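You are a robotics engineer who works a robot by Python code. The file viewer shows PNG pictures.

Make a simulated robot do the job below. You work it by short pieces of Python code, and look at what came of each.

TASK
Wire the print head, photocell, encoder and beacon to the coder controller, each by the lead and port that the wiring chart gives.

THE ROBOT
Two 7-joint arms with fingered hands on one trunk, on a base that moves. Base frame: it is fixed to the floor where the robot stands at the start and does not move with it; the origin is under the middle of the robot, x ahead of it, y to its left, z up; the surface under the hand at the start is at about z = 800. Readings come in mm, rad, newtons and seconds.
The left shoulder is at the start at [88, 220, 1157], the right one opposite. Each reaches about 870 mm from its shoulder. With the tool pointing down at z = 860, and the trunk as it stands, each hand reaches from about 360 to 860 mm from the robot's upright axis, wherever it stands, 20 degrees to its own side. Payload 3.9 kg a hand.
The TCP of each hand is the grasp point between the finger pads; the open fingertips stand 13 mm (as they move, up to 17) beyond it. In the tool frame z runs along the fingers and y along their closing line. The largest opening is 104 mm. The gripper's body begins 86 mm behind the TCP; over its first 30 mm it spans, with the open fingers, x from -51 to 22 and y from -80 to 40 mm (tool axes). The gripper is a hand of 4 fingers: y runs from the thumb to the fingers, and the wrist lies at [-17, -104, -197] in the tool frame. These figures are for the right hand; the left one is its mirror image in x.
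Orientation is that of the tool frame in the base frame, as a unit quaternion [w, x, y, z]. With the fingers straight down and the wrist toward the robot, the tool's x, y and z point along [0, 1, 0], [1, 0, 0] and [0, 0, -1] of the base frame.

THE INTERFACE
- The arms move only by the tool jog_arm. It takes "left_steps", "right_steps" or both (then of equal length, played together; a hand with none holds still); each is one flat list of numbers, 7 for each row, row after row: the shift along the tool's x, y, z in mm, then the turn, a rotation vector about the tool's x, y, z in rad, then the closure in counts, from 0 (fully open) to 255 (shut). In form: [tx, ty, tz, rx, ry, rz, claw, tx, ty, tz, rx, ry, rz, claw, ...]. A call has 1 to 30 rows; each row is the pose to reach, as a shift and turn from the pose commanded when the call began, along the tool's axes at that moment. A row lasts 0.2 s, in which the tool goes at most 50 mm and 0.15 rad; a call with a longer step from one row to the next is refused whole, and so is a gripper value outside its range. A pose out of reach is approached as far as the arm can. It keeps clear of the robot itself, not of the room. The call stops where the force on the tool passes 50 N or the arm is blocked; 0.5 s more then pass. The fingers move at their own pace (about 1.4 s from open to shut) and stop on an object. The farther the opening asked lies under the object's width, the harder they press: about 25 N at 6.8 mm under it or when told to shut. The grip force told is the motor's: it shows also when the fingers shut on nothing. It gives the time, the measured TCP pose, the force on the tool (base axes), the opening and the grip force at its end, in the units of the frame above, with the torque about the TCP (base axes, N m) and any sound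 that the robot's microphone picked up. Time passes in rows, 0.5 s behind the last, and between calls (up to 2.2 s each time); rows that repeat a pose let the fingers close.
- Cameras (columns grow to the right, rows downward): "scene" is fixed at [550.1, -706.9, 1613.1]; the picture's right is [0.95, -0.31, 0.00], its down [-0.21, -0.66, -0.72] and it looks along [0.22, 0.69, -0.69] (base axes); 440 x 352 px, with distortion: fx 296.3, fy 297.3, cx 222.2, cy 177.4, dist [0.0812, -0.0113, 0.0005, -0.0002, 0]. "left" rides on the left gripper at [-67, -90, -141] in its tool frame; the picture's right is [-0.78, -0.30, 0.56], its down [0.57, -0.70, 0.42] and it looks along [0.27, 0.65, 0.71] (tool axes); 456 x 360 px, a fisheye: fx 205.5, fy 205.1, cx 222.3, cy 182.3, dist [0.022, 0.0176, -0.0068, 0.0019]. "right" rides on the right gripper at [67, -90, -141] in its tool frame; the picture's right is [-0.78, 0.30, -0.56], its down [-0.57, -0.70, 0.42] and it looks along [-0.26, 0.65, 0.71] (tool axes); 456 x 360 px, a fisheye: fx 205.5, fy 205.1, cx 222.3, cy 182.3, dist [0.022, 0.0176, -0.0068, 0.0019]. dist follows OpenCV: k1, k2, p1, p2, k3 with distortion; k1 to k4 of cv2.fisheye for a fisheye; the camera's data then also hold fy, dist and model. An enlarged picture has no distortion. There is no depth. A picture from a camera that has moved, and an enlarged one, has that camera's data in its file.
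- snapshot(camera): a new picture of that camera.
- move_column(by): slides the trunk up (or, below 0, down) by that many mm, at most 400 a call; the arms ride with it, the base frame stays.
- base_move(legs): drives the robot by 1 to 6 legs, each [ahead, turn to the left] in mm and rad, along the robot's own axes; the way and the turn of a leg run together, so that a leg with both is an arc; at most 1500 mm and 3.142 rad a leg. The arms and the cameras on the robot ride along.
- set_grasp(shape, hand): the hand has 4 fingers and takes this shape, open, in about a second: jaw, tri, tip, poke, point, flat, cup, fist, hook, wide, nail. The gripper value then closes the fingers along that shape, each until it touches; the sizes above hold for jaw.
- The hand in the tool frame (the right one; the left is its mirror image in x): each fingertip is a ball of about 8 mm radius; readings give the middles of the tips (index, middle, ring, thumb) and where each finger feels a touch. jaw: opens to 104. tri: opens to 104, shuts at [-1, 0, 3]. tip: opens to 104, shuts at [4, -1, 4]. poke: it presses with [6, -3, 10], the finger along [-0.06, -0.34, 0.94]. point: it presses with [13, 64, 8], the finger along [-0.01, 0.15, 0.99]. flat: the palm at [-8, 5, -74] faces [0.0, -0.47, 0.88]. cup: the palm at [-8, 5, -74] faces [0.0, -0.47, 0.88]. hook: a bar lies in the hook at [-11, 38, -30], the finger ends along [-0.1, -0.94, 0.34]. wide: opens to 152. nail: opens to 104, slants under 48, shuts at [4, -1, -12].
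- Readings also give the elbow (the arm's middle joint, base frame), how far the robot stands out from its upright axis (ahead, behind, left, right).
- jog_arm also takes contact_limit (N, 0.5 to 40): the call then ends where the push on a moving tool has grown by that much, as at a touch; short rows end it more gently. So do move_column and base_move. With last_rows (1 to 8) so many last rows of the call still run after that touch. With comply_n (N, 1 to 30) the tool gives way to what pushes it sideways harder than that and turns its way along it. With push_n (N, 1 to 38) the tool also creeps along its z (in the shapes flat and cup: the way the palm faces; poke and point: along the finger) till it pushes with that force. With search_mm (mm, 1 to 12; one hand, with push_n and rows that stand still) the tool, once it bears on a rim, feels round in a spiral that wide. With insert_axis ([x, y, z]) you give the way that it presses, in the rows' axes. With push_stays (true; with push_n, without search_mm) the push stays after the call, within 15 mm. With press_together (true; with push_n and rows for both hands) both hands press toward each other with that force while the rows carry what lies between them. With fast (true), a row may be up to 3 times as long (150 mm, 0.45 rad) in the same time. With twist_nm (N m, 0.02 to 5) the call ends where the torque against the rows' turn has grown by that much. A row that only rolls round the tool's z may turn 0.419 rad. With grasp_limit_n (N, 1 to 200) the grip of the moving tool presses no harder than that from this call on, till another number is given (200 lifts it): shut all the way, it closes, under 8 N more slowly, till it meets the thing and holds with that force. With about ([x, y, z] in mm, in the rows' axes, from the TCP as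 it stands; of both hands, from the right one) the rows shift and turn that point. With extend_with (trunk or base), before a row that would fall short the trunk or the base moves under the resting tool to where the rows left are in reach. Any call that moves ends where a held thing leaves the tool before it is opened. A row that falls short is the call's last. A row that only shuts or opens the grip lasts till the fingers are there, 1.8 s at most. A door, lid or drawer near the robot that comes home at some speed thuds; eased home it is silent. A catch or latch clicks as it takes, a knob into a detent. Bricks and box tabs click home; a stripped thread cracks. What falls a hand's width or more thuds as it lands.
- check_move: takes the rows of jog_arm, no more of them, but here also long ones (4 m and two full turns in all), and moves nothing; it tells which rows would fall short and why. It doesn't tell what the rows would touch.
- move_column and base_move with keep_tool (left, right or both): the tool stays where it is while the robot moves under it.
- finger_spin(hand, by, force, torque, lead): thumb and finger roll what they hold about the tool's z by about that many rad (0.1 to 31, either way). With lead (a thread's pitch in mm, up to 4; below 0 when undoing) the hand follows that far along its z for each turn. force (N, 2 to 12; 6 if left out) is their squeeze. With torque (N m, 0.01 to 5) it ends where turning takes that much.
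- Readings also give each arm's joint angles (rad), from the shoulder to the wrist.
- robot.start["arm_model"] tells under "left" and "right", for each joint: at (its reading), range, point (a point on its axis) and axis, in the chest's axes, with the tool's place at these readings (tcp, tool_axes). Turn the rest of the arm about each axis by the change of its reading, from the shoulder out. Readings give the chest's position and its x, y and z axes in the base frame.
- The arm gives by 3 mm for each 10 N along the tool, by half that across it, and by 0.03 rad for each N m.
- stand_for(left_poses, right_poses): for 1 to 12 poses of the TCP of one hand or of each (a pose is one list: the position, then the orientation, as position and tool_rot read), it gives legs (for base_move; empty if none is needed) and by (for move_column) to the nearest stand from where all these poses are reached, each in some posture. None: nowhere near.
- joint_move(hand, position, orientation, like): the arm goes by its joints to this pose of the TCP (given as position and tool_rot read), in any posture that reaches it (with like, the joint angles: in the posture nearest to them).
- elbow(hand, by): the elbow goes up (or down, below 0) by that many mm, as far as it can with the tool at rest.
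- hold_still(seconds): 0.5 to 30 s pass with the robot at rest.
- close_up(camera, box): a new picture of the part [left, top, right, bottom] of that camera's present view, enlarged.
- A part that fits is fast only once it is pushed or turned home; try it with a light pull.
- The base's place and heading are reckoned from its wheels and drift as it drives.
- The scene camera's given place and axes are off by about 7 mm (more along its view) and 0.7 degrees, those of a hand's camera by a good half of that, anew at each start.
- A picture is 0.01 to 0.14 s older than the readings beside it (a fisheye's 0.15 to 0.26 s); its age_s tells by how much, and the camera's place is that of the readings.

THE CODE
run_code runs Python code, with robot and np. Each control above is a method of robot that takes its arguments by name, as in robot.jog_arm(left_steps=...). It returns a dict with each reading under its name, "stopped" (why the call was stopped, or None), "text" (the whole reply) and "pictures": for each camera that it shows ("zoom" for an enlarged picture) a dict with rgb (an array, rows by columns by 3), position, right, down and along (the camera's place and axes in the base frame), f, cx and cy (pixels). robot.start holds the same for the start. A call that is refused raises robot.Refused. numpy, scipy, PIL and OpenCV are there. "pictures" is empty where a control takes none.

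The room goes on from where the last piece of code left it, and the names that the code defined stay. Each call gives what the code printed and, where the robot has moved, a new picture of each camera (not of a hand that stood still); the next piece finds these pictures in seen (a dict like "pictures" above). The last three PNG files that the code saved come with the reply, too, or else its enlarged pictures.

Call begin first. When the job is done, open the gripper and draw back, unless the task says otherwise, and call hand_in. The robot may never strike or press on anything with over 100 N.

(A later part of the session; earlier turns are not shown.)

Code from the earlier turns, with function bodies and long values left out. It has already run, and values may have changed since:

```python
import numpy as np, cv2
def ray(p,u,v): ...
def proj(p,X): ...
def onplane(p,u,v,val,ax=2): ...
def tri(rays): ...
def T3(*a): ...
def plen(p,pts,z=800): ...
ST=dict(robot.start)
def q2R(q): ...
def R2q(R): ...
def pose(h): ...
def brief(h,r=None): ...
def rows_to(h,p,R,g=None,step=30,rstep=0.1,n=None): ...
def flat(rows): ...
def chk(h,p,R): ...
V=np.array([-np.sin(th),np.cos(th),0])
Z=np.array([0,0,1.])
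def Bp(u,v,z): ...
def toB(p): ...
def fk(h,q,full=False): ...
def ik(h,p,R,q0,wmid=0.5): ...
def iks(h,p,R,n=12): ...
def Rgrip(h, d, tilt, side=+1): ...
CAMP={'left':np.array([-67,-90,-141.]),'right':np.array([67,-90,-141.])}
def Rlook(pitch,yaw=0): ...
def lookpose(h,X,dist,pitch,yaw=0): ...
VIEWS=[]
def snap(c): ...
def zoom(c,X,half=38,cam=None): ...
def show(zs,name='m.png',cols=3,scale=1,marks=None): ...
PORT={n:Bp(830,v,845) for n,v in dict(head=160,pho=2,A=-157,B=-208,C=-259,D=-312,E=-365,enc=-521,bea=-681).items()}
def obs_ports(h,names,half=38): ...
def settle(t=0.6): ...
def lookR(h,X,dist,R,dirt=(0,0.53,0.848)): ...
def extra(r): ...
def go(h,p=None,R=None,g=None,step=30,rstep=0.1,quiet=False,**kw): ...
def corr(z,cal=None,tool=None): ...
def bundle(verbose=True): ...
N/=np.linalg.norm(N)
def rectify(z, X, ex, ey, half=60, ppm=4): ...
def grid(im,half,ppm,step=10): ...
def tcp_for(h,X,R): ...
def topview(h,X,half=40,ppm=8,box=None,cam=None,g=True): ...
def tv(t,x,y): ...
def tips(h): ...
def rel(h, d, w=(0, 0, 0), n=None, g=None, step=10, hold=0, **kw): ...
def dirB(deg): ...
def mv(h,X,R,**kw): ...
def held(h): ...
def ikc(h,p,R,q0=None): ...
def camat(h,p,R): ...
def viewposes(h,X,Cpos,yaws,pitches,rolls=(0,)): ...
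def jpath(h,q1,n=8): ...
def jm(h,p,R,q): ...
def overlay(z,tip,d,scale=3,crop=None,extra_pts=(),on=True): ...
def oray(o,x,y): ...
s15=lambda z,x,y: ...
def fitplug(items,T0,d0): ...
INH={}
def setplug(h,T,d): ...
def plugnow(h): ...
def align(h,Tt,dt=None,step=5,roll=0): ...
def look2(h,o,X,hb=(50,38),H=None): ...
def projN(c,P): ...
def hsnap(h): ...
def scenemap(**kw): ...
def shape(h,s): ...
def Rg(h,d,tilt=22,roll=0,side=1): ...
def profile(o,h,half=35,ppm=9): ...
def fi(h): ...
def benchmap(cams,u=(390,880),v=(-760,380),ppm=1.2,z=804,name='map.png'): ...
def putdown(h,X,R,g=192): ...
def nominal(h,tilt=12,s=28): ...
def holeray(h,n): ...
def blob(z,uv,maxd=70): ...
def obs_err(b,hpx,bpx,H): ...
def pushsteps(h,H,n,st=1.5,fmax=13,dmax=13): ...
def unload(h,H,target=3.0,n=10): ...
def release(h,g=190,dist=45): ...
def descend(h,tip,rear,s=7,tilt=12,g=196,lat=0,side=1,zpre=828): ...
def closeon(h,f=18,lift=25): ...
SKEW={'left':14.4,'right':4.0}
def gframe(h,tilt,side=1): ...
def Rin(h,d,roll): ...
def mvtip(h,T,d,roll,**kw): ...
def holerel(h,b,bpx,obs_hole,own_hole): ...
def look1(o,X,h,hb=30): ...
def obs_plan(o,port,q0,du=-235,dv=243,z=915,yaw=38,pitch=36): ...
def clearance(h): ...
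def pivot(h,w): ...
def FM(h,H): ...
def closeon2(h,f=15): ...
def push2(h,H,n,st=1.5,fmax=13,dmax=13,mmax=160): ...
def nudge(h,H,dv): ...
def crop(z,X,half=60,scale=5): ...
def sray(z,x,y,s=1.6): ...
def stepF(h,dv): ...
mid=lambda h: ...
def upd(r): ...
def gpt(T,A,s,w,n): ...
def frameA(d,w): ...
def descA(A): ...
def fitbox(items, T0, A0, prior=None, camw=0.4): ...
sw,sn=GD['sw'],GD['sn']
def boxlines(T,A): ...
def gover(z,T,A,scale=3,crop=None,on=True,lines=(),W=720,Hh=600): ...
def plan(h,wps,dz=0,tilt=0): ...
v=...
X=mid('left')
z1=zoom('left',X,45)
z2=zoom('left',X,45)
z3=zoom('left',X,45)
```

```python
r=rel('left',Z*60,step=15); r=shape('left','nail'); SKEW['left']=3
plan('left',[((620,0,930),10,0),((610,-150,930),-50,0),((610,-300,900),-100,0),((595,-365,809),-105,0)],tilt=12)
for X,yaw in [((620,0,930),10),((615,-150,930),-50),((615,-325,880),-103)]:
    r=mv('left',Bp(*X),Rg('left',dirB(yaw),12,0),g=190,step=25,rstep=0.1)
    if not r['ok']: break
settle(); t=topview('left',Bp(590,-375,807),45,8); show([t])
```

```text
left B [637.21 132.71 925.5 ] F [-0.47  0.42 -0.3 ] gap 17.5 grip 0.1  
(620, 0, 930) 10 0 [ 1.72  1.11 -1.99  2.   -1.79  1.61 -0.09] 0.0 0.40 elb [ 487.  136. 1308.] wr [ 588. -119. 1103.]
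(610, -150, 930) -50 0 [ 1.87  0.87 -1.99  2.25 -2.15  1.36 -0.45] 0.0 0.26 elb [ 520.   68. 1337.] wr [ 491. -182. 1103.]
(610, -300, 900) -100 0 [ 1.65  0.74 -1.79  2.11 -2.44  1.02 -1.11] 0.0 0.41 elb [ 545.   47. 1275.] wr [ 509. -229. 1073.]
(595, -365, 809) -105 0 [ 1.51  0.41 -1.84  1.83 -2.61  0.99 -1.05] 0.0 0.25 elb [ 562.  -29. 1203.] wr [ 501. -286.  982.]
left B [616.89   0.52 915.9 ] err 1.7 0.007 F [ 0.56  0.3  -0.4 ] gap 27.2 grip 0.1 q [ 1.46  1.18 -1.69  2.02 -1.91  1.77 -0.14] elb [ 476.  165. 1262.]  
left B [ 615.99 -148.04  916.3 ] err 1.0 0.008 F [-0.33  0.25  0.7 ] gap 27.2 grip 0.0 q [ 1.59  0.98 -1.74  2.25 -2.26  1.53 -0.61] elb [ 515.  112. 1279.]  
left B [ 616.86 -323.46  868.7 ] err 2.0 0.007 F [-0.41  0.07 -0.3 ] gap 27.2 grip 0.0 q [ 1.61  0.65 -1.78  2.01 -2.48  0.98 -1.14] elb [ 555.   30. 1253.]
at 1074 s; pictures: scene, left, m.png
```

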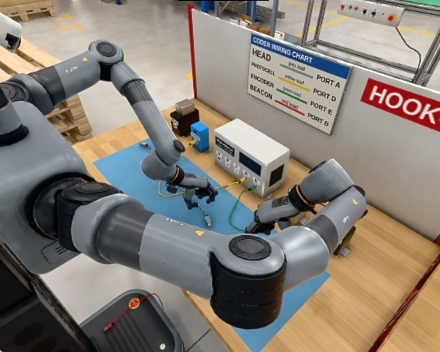

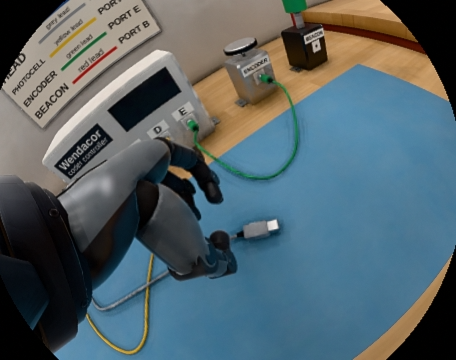

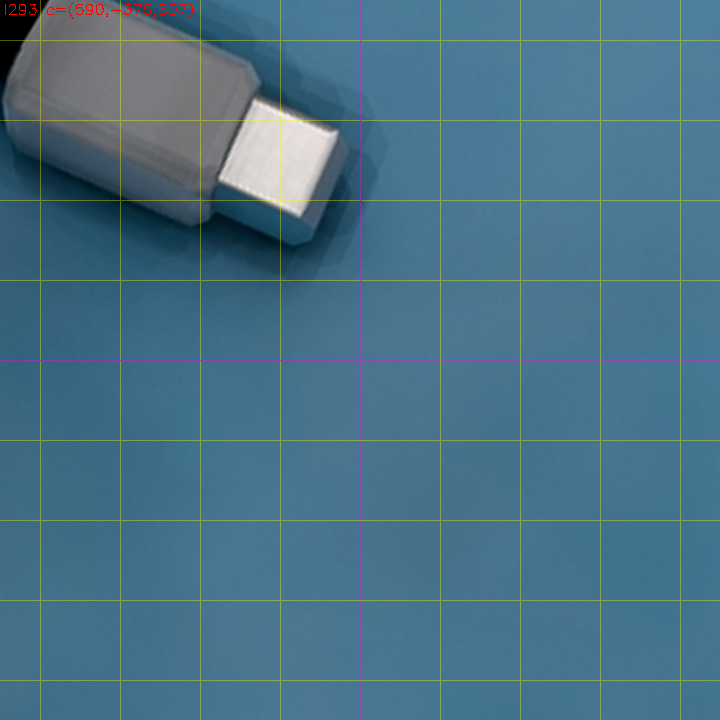

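```python
t=topview('left',Bp(620,-348,807),35,11); show([t])
```

```text
at 1074 s; pictures: m.png
```

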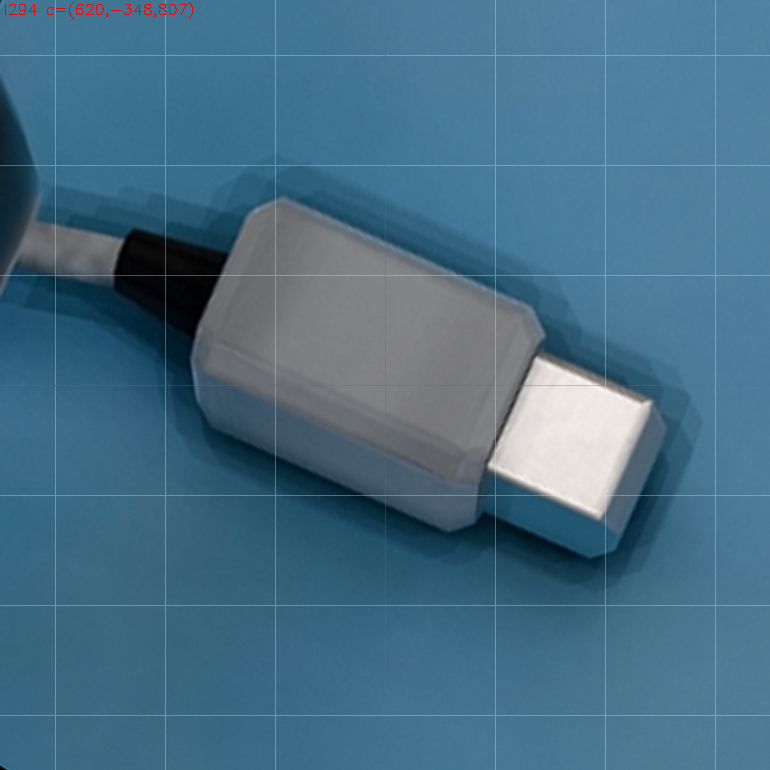

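```python
SKEW['left']=8
rear=tv(t,220,302); tip=tv(t,638,484)
z=descend('left',tip,rear,s=8.5,tilt=17,g=188,zpre=835); fi('left')
show([z],scale=1.6)
```

```text
len 41.4 yaw -114 [ 624.15 -340.79  807.  ]
left B [ 625.13 -340.72  820.8 ] err 0.9 0.005 F [ 0.29 -0.34  0.2 ] gap 27.2 grip 0.1 q [ 1.51  0.6  -1.82  1.86 -2.56  0.77 -1.18] elb [ 558.   25. 1220.]  
left B [ 625.47 -340.43  802.2 ] F [-0.33  0.25  0.2 ] gap 27.2 grip 0.0  
left B [ 625.43 -340.52  796.  ] F [-0.16 -0.37  0.5 ] gap 27.7 grip 0.1 stopped in row 11 (left hand): the force on the tool changed by as much as was asked; the commanded pose now lies on the row's line, as far along as the tool got ["stopped in row 11 (left hand): the force on the tool changed by as much as was asked; the commanded pose now lies on the row's line, as far along as the tool got"]
[0.03 0.32 1.03] [array([ 643.34, -350.54,  809.36]), array([ 604.35, -331.47,  808.7 ])] [  0.13   0.26 -25.63]
   tips [-8.7, 19.8, -11.3] [-0.6, -22.8, -13.1] touch [None, None, None, [6.3, -23.3, -5.8]]
at 1081 s; pictures: scene, left, m.png
```

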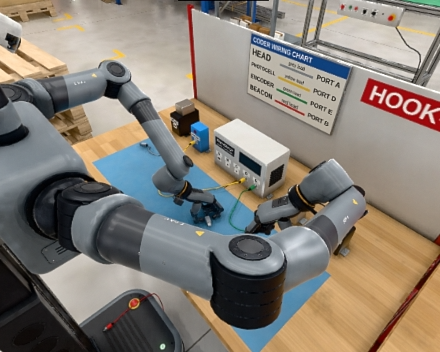

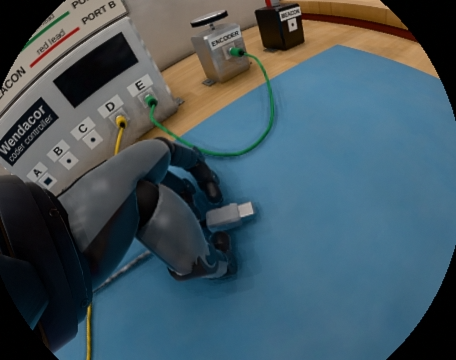

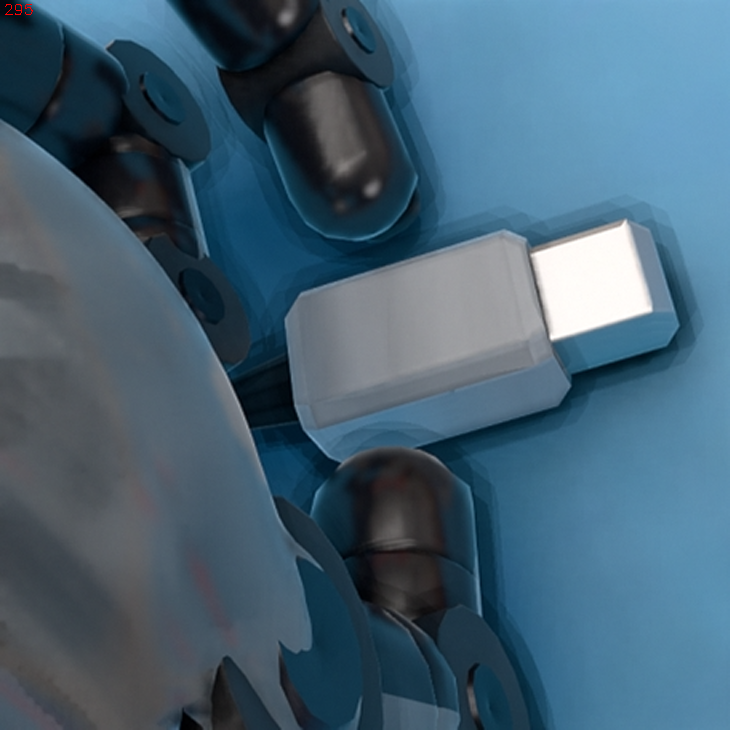

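```python
zs=closeon2('left',15); show(zs,scale=1.6)
```

```text
left B [ 625.44 -340.74  796.  ] F [-0.42  1.05  1.2 ] gap 12.4 grip 3.2  
   tips [-8.2, 12.0, -12.2] [-0.5, -16.7, -12.5] touch [[-6.7, 6.2, -11.7], None, None, [-1.3, -11.0, -11.8]]
left B [ 626.1  -341.24  799.4 ] F [-0.34  0.47 -0.3 ] gap 12.4 grip 3.1  
left B [ 626.77 -341.2   813.2 ] F [ 0.58 -0.68 -0.5 ] gap 12.4 grip 2.9  
left B [ 626.68 -341.16  813.1 ] F [ 0.39 -0.6   0.1 ] gap 11.2 grip 4.7  
left B [ 626.68 -341.16  813.1 ] F [ 0.72 -0.09 -0.3 ] gap 10.8 grip 6.4  
   tips [-8.2, 10.5, -11.3] [-0.7, -16.5, -13.8] touch [[-5.2, 6.2, -10.4], None, None, [-2.2, -11.3, -11.6]]
at 1088 s; pictures: scene, left, m.png
```

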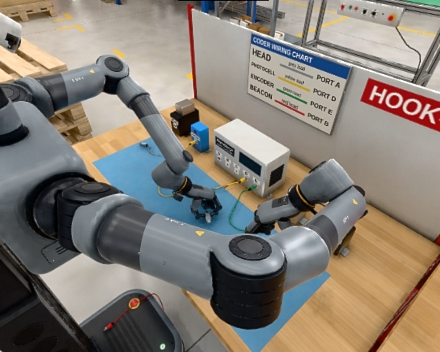

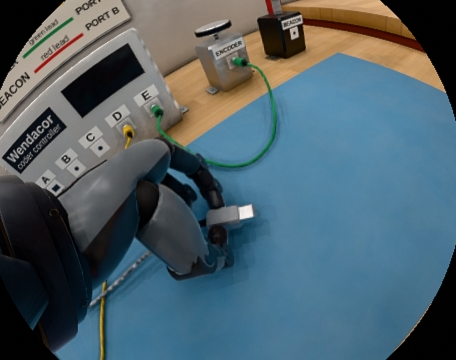

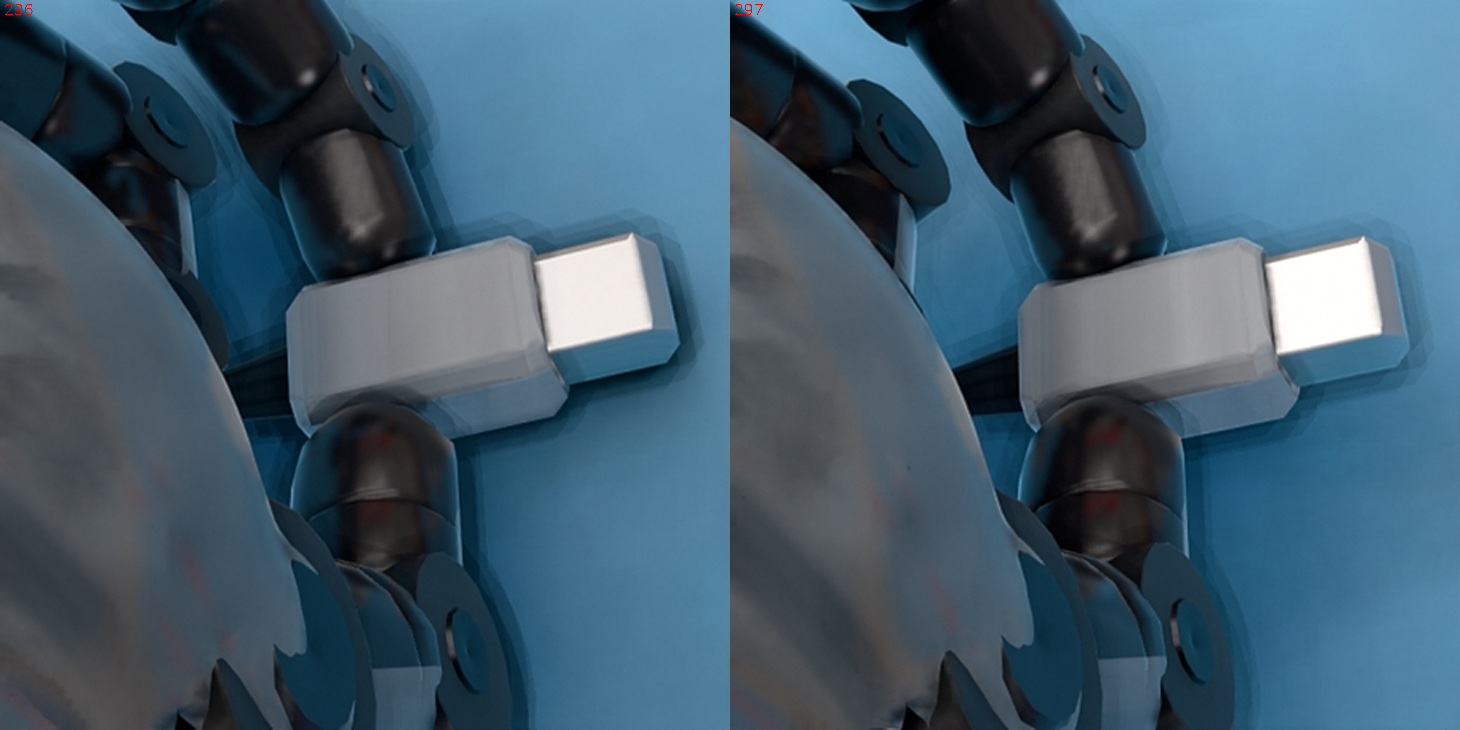

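```python
r=rel('left',[0,0,0],n=1,g=255,hold=4,grasp_limit_n=30); fi('left')
r=rel('left',[0,0,0],n=1,g=255,hold=4,grasp_limit_n=45); fi('left')
```

```text
left B [ 626.68 -341.16  813.1 ] F [ 0.18 -0.08 -0.1 ] gap 10.7 grip 11.4  
   tips [-8.2, 10.5, -11.3] [-0.7, -16.5, -13.8] touch [[-5.1, 6.2, -9.1], None, None, [-3.1, -11.3, -10.3]]
left B [ 626.68 -341.16  813.1 ] F [ 0.49 -0.64  0.4 ] gap 10.7 grip 10.9  
   tips [-8.2, 10.5, -11.3] [-0.7, -16.5, -13.8] touch [[-4.8, 5.5, -9.1], None, None, [-3.4, -10.9, -10.1]]
at 1091 s; pictures: scene
```

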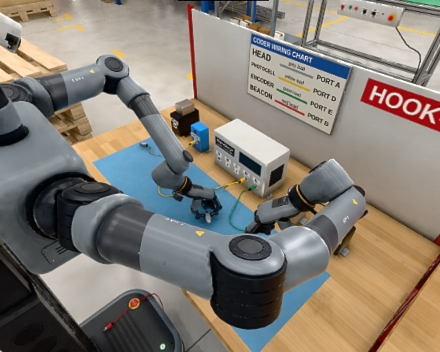

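```python
r=rel('left',[0,0,0],n=1,g=255,hold=2,grasp_limit_n=12)
r=rel('left',-Z*11,step=3); r=rel('left',-Z*9,step=0.7,contact_limit=1.8); settle(); print(toB(ST['left_mean force'])); fi('left')
r=rel('left',Z*0.5,n=1,g=198,hold=4); print(toB(ST['left_mean force']),[toB(x) for x in tips('left')]); fi('left'); z0=zoom('left',held('left'),45)
r=rel('left',[0,0,0],n=1,g=255,hold=3,grasp_limit_n=5); fi('left'); z1=zoom('left',held('left'),45)
show([z0,z1],scale=1.6)
```

```text
left B [ 626.68 -341.16  813.1 ] F [ 0.51  0.43 -0.2 ] gap 9.8 grip 5.2  
left B [ 624.64 -340.83  802.7 ] F [ 0.41 -0.07 -0.2 ] gap 9.9 grip 6.0  
left B [ 626.13 -340.16  796.9 ] F [-0.35 -0.83  1.9 ] gap 10.1 grip 5.5 stopped in row 13 (left hand): the force on the tool changed by as much as was asked; the commanded pose now lies on the row's line, as far along as the tool got ["stopped in row 13 (left hand): the force on the tool changed by as much as was asked; the commanded pose now lies on the row's line, as far along as the tool got"]
[ 0.15 -0.14  1.22]
   tips [-8.2, 10.5, -11.3] [-0.7, -16.5, -13.8] touch [[-6.0, 4.9, -10.7], None, None, [-0.5, -10.6, -11.6]]
left B [ 626.22 -340.2   796.8 ] F [-0.2  0.3  0.1] gap 24.3 grip 0.1  
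[-0.15 -0.11 -0.15] [array([ 643.6 , -350.24,  810.31]), array([ 607.44, -331.48,  808.68])]
   tips [-8.9, 19.4, -11.4] [-0.1, -20.4, -12.4] touch None
left B [ 626.27 -340.34  796.8 ] F [-0.67 -0.8   0.4 ] gap 11.7 grip 4.6  
   tips [-9.1, 12.2, -11.5] [0.0, -16.7, -13.1] touch [[-6.0, 6.2, -11.7], None, None, [-1.1, -9.9, -11.9]]
at 1101 s; pictures: scene, left, m.png
```

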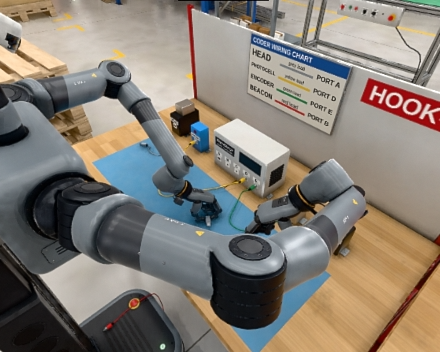

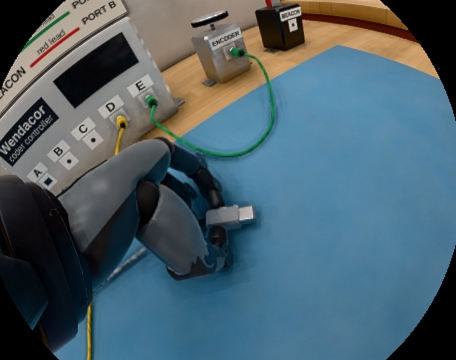

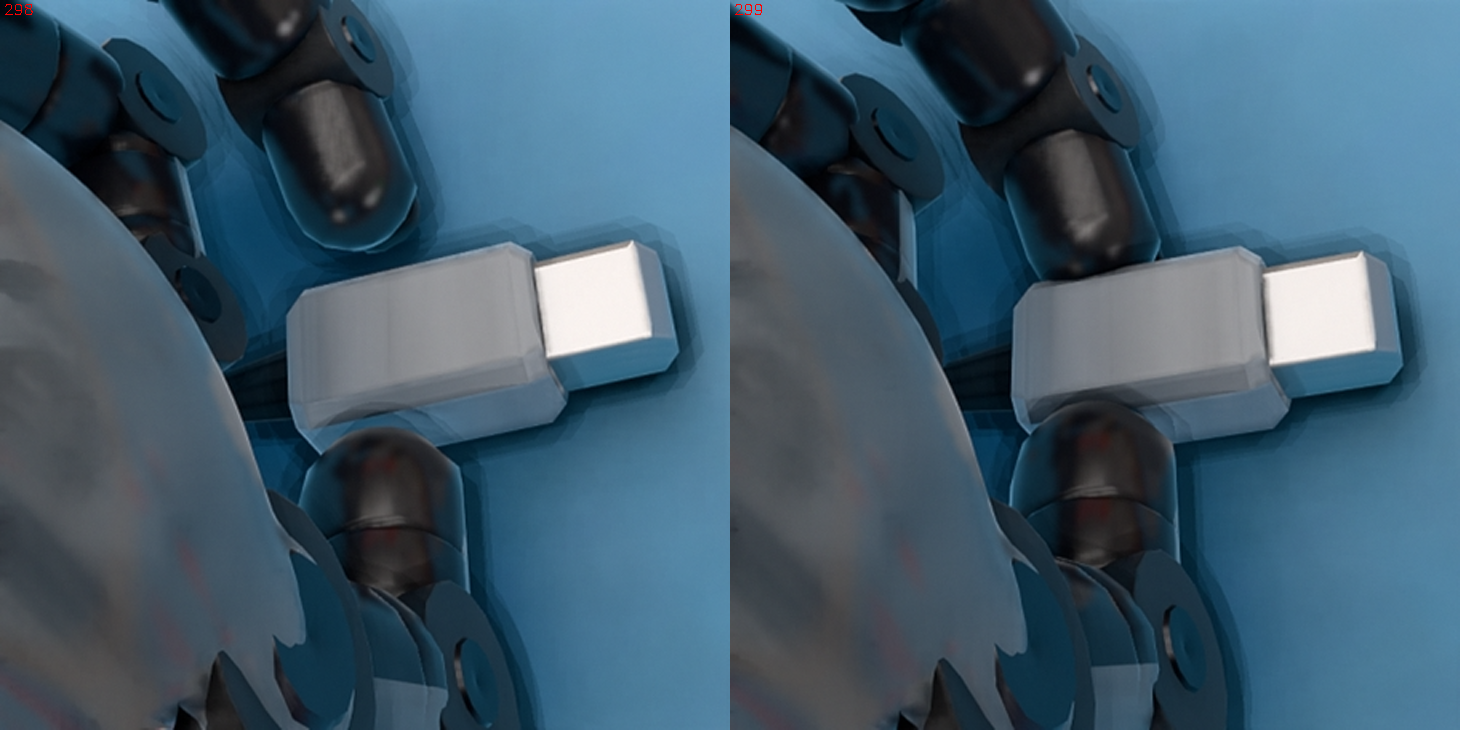

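```python
r=rel('left',Z*4,n=6,hold=1); r=rel('left',Z*20,n=6,hold=2)
for ff in (10,15): r=rel('left',[0,0,0],n=1,g=255,hold=3,grasp_limit_n=ff); fi('left')
show([z1,zoom('left',held('left'),45)],scale=1.6)
```

```text
left B [ 627.02 -340.87  801.  ] F [-0.87  0.26 -0.1 ] gap 11.7 grip 4.9  
left B [ 626.17 -340.83  821.2 ] F [ 0.42  0.47 -0.6 ] gap 11.7 grip 4.8  
left B [ 626.09 -341.02  821.2 ] F [-0.18  0.08  0.3 ] gap 11.4 grip 9.9  
   tips [-8.3, 10.8, -11.8] [0.0, -16.7, -13.1] touch [[-5.4, 6.1, -8.9], None, None, [-2.8, -10.9, -10.5]]
left B [ 626.13 -340.93  821.2 ] F [-0.56  0.46 -0.1 ] gap 11.1 grip 15.2  
   tips [-8.3, 10.8, -11.8] [0.0, -16.7, -13.1] touch [[-4.0, 6.3, -8.6], None, None, [-3.6, -10.2, -9.4]]
at 1106 s; pictures: scene, left, m.png
```

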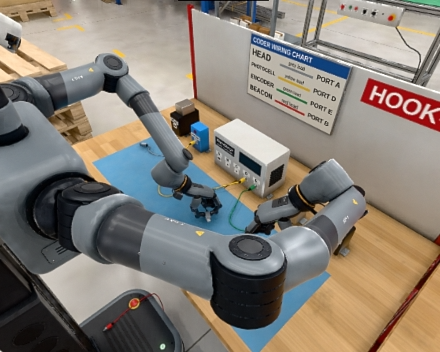

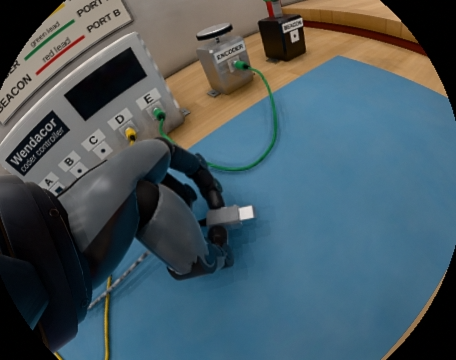

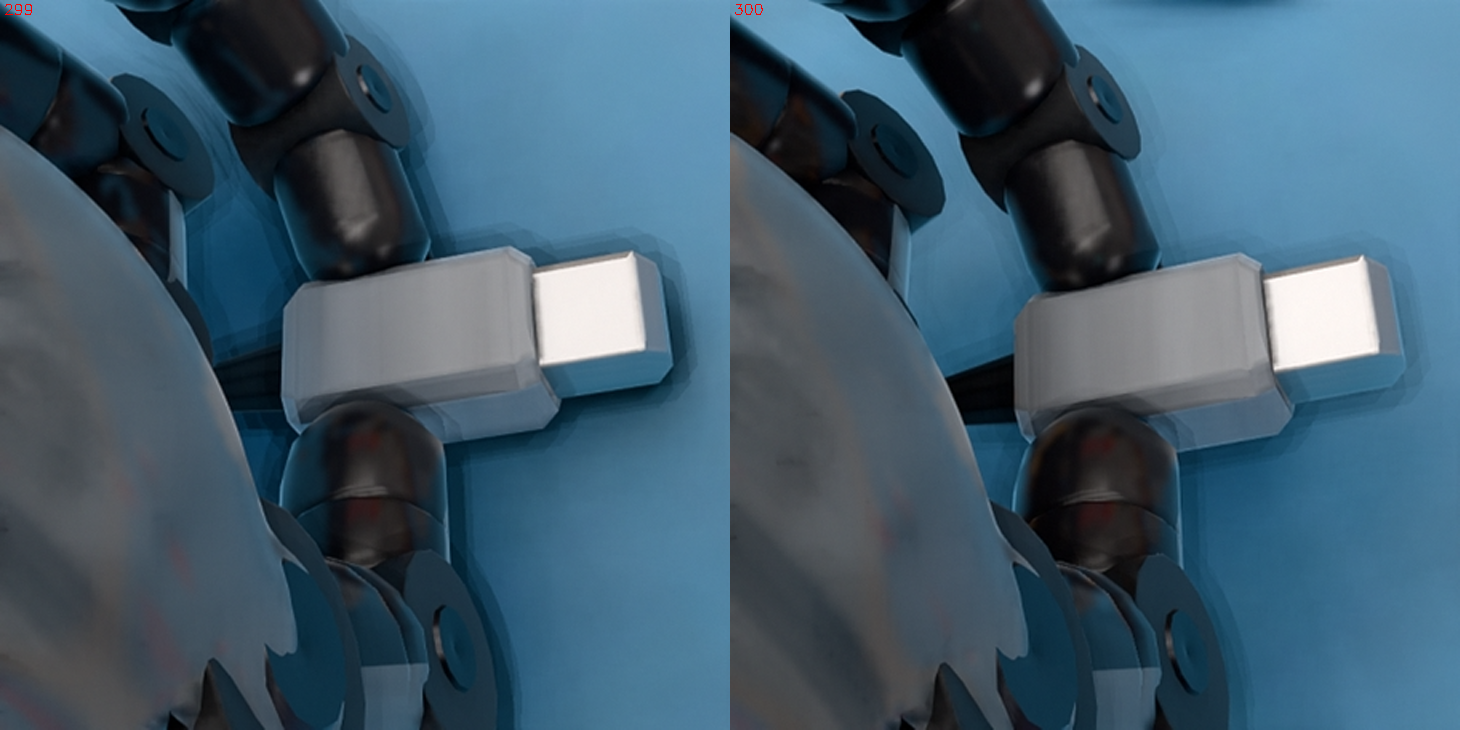

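```python
INB={}
def setbox(h,T,A): p,R=pose(h); INB[h]=(R.T@(T-p),R.T@A); INH[h]=(INB[h][0],INB[h][1][:,0])
def boxnow(h): p,R=pose(h); return p+R@INB[h][0],R@INB[h][1]
def boxpose(h,T,A): R=A@INB[h][1].T; return T-R@INB[h][0],R
def mvbox(h,T,A,**kw): p,R=boxpose(h,T,A); return go(h,p,R,**kw)
def flatA(yaw,pitch=0): d=dirB(yaw)*np.cos(np.radians(pitch))+Z*np.sin(np.radians(pitch)); return frameA(d,np.cross(Z,d))
z=VIEWS[300]; m=mid('left')
it=[(sray(z,x-730,y),c,0) for (x,y),c in[((1364,256),(2,sw,sn)),((1381,353),(2,-sw,sn)),((1264,279),(13,sw,sn)),((1273,373),(13,-sw,sn)),((1388,387),(2,-sw,-sn))]]
T0=m+dirB(-118)*33-Z*2
T,A=fitbox(it,T0,flatA(-118),prior=lambda T,A:[0.3*((m-T)@A[:,1]),0.3*((m-T)@A[:,2]-2.3),5*A[2,0],5*A[2,1]])
print(A.T@(m-T)); setbox('left',T,A); print(INB['left'],clearance('left'))
show([gover(z,T,A,2.5)])
q=np.array(ST['left_joint angles'])
for X,yaw in [((640,-330,880),-90),((650,-250,890),-45),((690,-175,880),-10),((730,-155,855),0),((848,-155,850),0)]:
    p,R=boxpose('left',Bp(*X),flatA(yaw)); q,e,mm=ik('left',p,R,q); print(X,yaw,q,'%.1f %.2f'%(e,mm),toB(fk('left',q,True)[2][3]).round(),'cam',toB(p+R@CAMP['left']).round())
```

```text
tip [ 607.39 -368.58  830.65] yaw -119.5 pitch -2.3 w-lean(left+) 91.1 res [0.15 0.15 0.3  0.09 0.32] camoff [0. 0. 0.]
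[-32.37  -0.16   2.39]
(array([-32.96, -10.89,   0.22]), array([[-0.91, -0.23, -0.33],
       [-0.25,  0.97,  0.01],
       [ 0.32,  0.09, -0.94]])) {'ip': 7.9, 'mcp': 11.1}
(640, -330, 880) -90 [ 1.69  0.61 -1.87  2.   -2.44  1.1  -0.67] 0.0 0.42 [ 555.   11. 1276.] cam [ 558. -335. 1024.]
(650, -250, 890) -45 [ 1.89  0.44 -2.01  1.92 -1.96  1.37 -0.05] 0.0 0.55 [ 552.  -52. 1314.] cam [ 596. -312. 1034.]
(690, -175, 880) -10 [ 1.77  0.47 -2.03  1.66 -1.68  1.5   0.12] 0.0 0.51 [ 559.  -33. 1285.] cam [ 681. -256. 1024.]
(730, -155, 855) 0 [ 1.66  0.44 -2.    1.42 -1.66  1.53  0.07] 0.0 0.48 [ 563.  -30. 1248.] cam [ 735. -237.  999.]
(848, -155, 850) 0 [ 1.52  0.28 -1.88  0.83 -1.77  1.54 -0.32] 0.0 0.46 [ 561.  -63. 1196.] cam [ 853. -237.  994.]
at 1106 s; pictures: m.png
```

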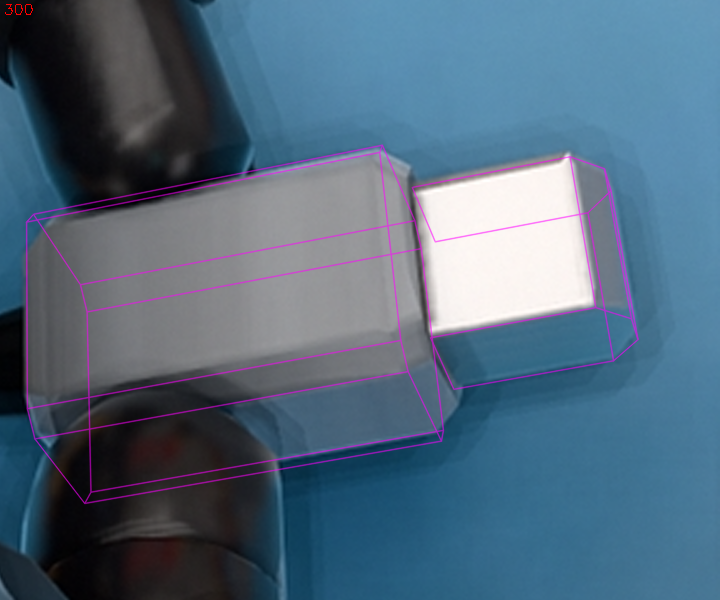

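```python
for X,yaw in [((630,-345,870),-95),((650,-260,890),-45),((690,-180,880),-10),((730,-155,858),0)]:
    r=mvbox('left',Bp(*X),flatA(yaw),step=15,rstep=0.08)
    if not r['ok']: break
settle()
for du,dv,z_,yaw,pitch in [(-235,243,930,38,36),(-180,280,930,50,36),(-120,300,930,62,36),(-60,320,930,75,36)]:
    p,R,q=obs_plan('right',PORT['A'],[-0.08,1.02,-0.47,1.77,-0.57,0.12,1.41],du,dv,z_,yaw,pitch)
```

```text
left B [ 634.83 -313.    858.7 ] err 1.2 0.004 F [ 0.24 -0.97 -0.4 ] gap 11.1 grip 15.4 q [ 1.46  0.66 -1.7   1.99 -2.55  1.15 -0.9 ] elb [ 548.   45. 1219.]  
left B [ 630.67 -234.62  879.7 ] err 2.0 0.007 F [-0.46 -0.56 -0.1 ] gap 10.9 grip 14.7 q [ 1.4   0.58 -1.59  1.94 -2.32  1.76 -0.31] elb [ 554.   25. 1198.]  
left B [ 656.27 -172.37  869.8 ] err 2.1 0.009 F [-0.22 -0.01  0.7 ] gap 10.9 grip 15.3 q [ 1.48  0.56 -1.71  1.67 -1.97  1.77  0.06] elb [ 556.   15. 1215.]  
left B [ 696.96 -151.3   846.7 ] err 1.0 0.003 F [-0.12  0.49  0.6 ] gap 10.9 grip 14.9 q [ 1.43  0.52 -1.7   1.44 -1.94  1.75  0.02] elb [ 557.   10. 1195.]  
tcp [ 764.27 -355.25  868.83] [ 0.18  0.87 -0.77  1.8  -0.32 -0.1   1.1 ] e 0.0 m 0.71 [151.88 138.22]
tcp [ 806.73 -359.11  868.83] [ 0.48  0.95 -0.98  1.57 -0.1   0.2   1.04] e 0.0 m 0.95 [153.48 140.21]
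tcp [ 847.58 -349.3   868.83] [ 0.77  0.87 -1.22  1.2  -0.05  0.55  1.09] e 0.0 m 1.17 [155.74 143.54]
tcp [ 880.35 -342.26  868.83] [ 0.98  0.58 -1.39  0.57 -0.04  1.05  1.11] e 0.0 m 0.54 [161.18 146.91]
at 1114 s; pictures: scene, left
```

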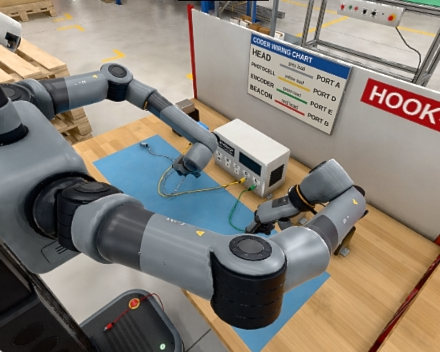

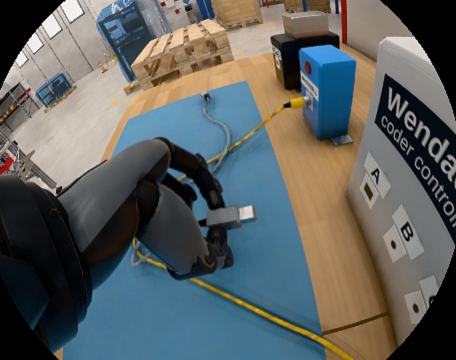

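```python
p,R,q=obs_plan('right',PORT['A'],[-0.08,1.02,-0.47,1.77,-0.57,0.12,1.41],-300,270,990,34,30)
pw=Bp(700,-520,1000); qw,e,m=ik('right',pw,R,q); print(qw,e,m); jpath('right',qw)
Pobs=(p,R,q)
```

```text
tcp [ 695.86 -397.84  912.89] [ 0.19  1.33 -0.88  2.12 -0.63 -0.27  1.71] e 0.0 m 0.40 [152.75 138.25]
[-0.42  1.51 -0.05  2.09 -0.51  0.13  1.76] 0.000686495902523092 0.42298528090367693
  tcp [ 601. -620.  992.] cam [ 622. -713. 1145.] wrist [ 706. -670. 1183.] elb [ 383. -749. 1268.]
  tcp [ 615. -574.  964.] cam [ 606. -681. 1109.] wrist [ 691. -654. 1158.] elb [ 375. -755. 1248.]
  tcp [ 628. -533.  949.] cam [ 588. -649. 1081.] wrist [ 673. -643. 1138.] elb [ 362. -760. 1228.]
  tcp [ 643. -502.  946.] cam [ 572. -618. 1063.] wrist [ 651. -637. 1123.] elb [ 344. -765. 1212.]
  tcp [ 659. -484.  952.] cam [ 558. -591. 1055.] wrist [ 628. -634. 1115.] elb [ 323. -769. 1200.]
  tcp [ 676. -481.  965.] cam [ 547. -570. 1056.] wrist [ 603. -634. 1111.] elb [ 298. -772. 1192.]
  tcp [ 690. -494.  982.] cam [ 542. -555. 1064.] wrist [ 578. -636. 1112.] elb [ 271. -774. 1190.]
  tcp [ 700. -520. 1000.] cam [ 539. -547. 1077.] wrist [ 553. -640. 1118.] elb [ 244. -774. 1194.]
at 1114 s; pictures: none, as the robot has not moved
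```

```python
r=jm('right',pw,R,qw)
r=go('right',Pobs[0],Pobs[1],step=20); settle()
T,A=boxnow('left')
zo=zoom('right',T-10*A[:,0],30); zl=zoom('left',T-10*A[:,0],38)
zoh=zoom('right',PORT['A'],30); zlh=zoom('left',PORT['A'],38)
a=gover(zl,T,A,2.5); b=gover(zo,T,A,4)
show([a,b,crop(zlh,PORT['A'],60,5),crop(zoh,PORT['A'],60,5)],cols=2)
```

```text
right B [ 700.05 -520.03  999.4 ] q [-0.43  1.52 -0.05  2.1  -0.46  0.12  1.71]  
right B [ 693.96 -397.42  913.4 ] err 2.0 0.008 F [-0.42 -0.47  0.3 ] gap 26.4 grip 0.0 q [ 0.17  1.33 -0.85  2.14 -0.55 -0.27  1.62] elb [ 316. -755. 1123.]
at 1120 s; pictures: scene, right, m.png
```

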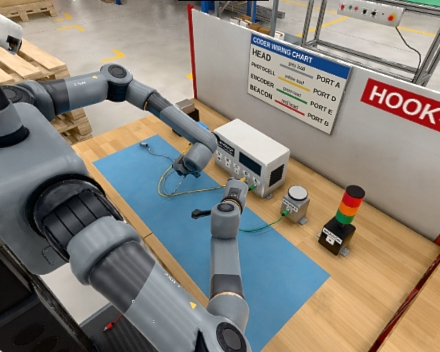

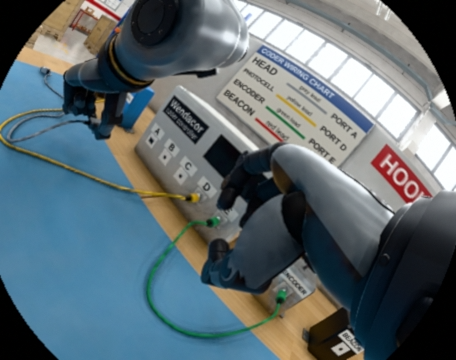

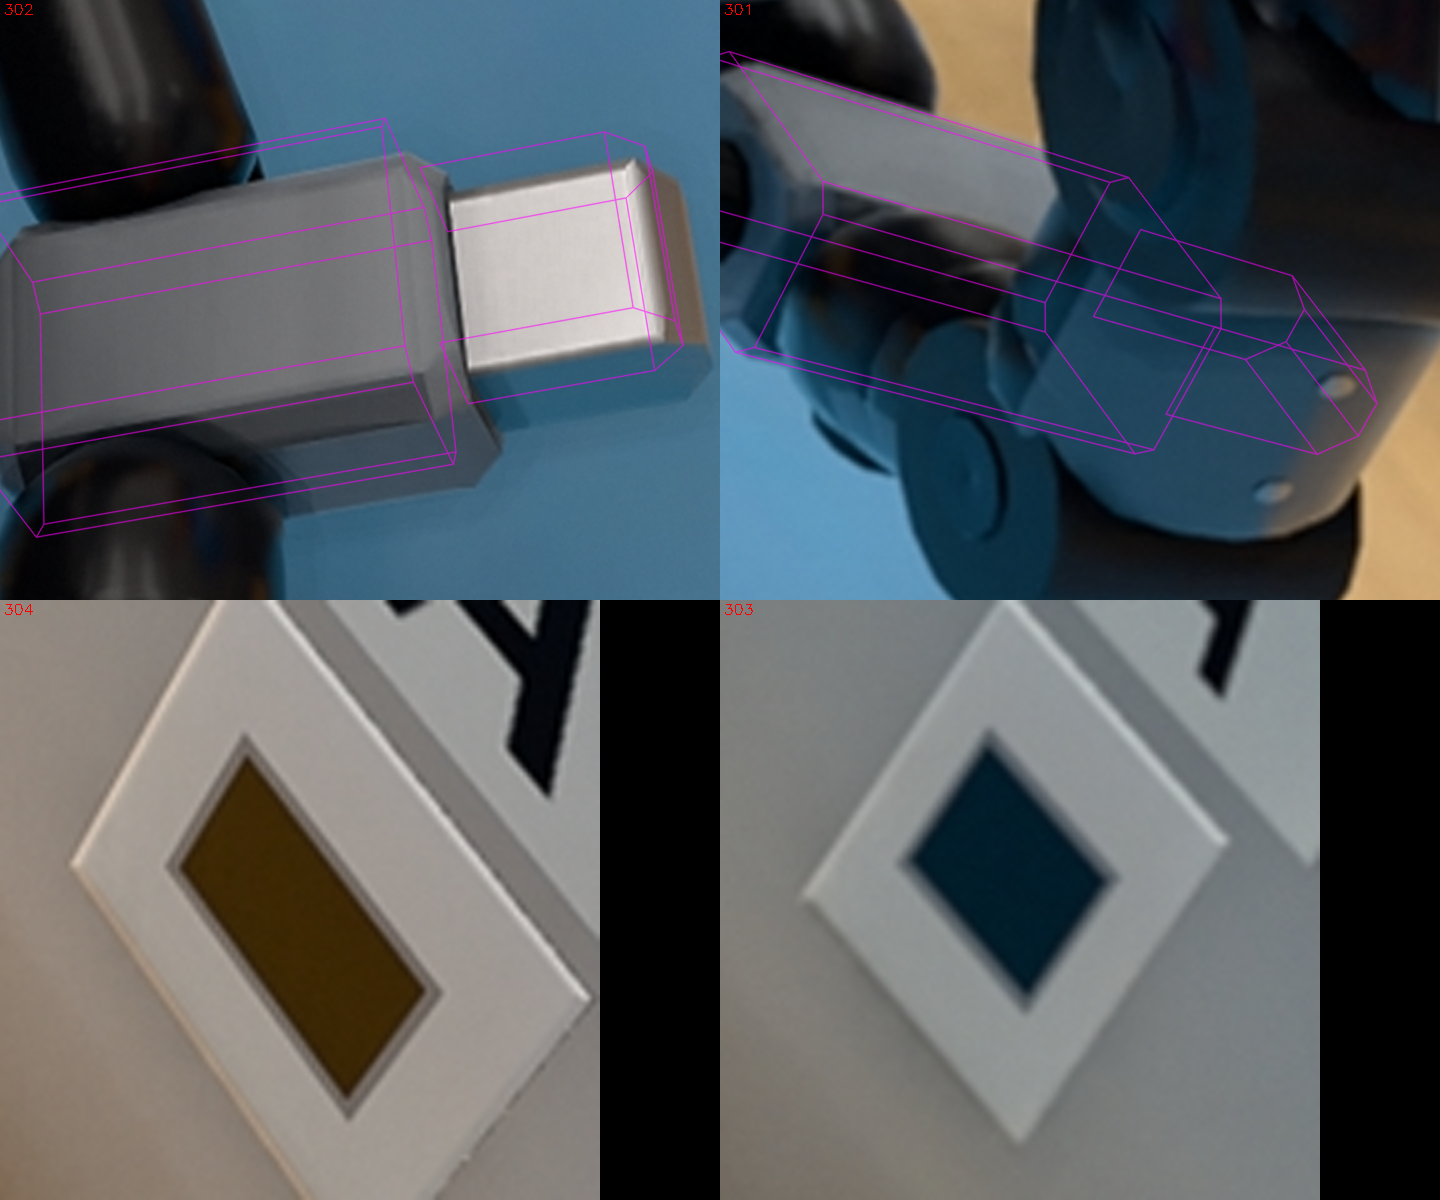

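```python
cl=crop(zlh,PORT['A'],60,5); co=crop(zoh,PORT['A'],60,5)
L={'tl':(247,754),'tr':(427,992),'br':(348,1101),'bl':(180,866)}; O={'tl':(989,741),'tr':(1110,879),'br':(1026,998),'bl':(908,860)}
HP={}
for k in L:
    X,e=tri([oray(cl,L[k][0],L[k][1]-600),oray(co,O[k][0]-720,O[k][1]-600)]); HP[k]=X; print(k,toB(X),e)
HA=np.mean(list(HP.values()),0); print('centre',toB(HA),'N',toB(N))
ownA=[oray(cl,L[k][0],L[k][1]-600) for k in L]
r=mvbox('left',Bp(690,-185,862),flatA(-50),step=12,rstep=0.08); settle()
T,A=boxnow('left'); zo=zoom('right',T-15*A[:,0],30); zl=zoom('left',T-15*A[:,0],38)
a=gover(zl,T,A,2.5,on=False); b=gover(zo,T,A,3,on=False); show([a,b])
```

```text
tl [ 832.24 -150.35  857.  ] [1.08, 1.08]
tr [ 832.32 -163.37  857.04] [1.0, 1.0]
br [ 832.6  -163.07  847.68] [1.08, 1.08]
bl [ 832.59 -149.98  847.63] [1.11, 1.11]
centre [ 832.44 -156.69  852.34] N [1.   0.01 0.  ]
left B [ 672.48 -158.65  851.  ] err 1.6 0.002 F [ 0.68 -0.18 -0.9 ] gap 10.8 grip 15.2 q [ 1.58  0.77 -1.89  1.97 -2.32  1.4  -0.34] elb [ 540.   62. 1254.]
at 1123 s; pictures: scene, left, m.png
```

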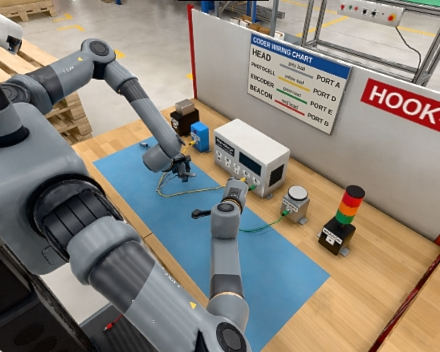

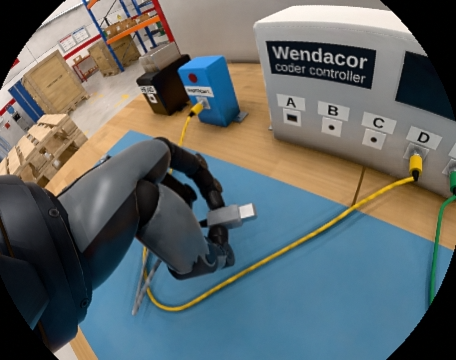

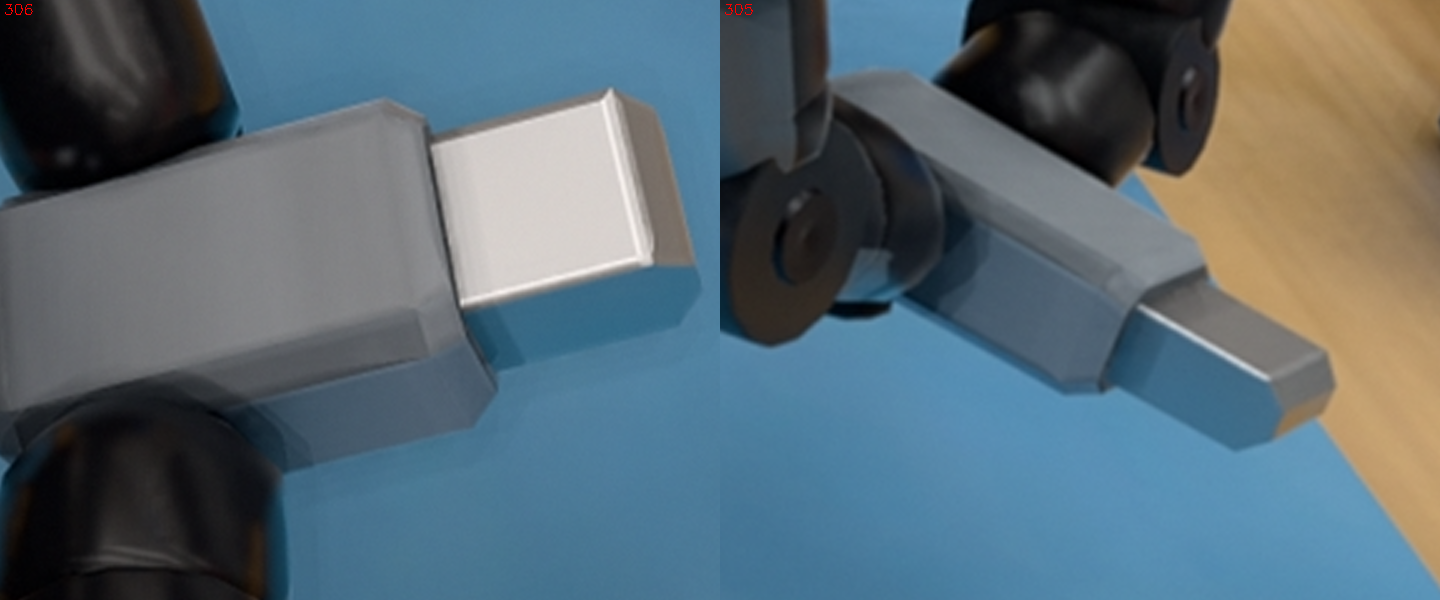

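```python
m=mid('left')
it=[(oray(a,x,y),c,0) for (x,y),c in[((612,90),(2,sw,sn)),((652,264),(2,-sw,sn)),((434,148),(13,sw,sn)),((463,309),(13,-sw,sn)),((678,324),(2,-sw,-sn))]]
it+=[(oray(b,x-720,y),c,1) for (x,y),c in[((1270,380),(2,-sw,sn)),((1138,305),(13,-sw,sn)),((1238,450),(2,-sw,-sn)),((1112,385),(13,-sw,-sn)),((1325,349),(2,sw,sn)),((1208,279),(13,sw,sn))]]
T2,A2=fitbox(it,T,A,prior=lambda T,A:[0.5*((m-T)@A[:,1])],camw=0.15); print('was',toB(T),descA(A),'pinch in plug',A2.T@(m-T2))
zlh2=zoom('left',PORT['A'],38); cl2=crop(zlh2,PORT['A'],60,5)
show([gover(zl,T2,A2,2.5),gover(zo,T2,A2,3),cl2],cols=2)
```

```text
tip [ 694.09 -185.51  863.17] yaw -46.7 pitch 3.2 w-lean(left+) 88.7 res [0.06 0.11 0.48 0.37 0.15 0.06 0.23 0.17 0.48 0.3  0.43] camoff [ 0.76 -0.32 -0.18]
was [ 691.73 -185.49  861.4 ] yaw -49.8 pitch -0.2 w-lean(left+) 90.1 pinch in plug [-33.06  -0.26   2.55]
at 1123 s; pictures: m.png
```

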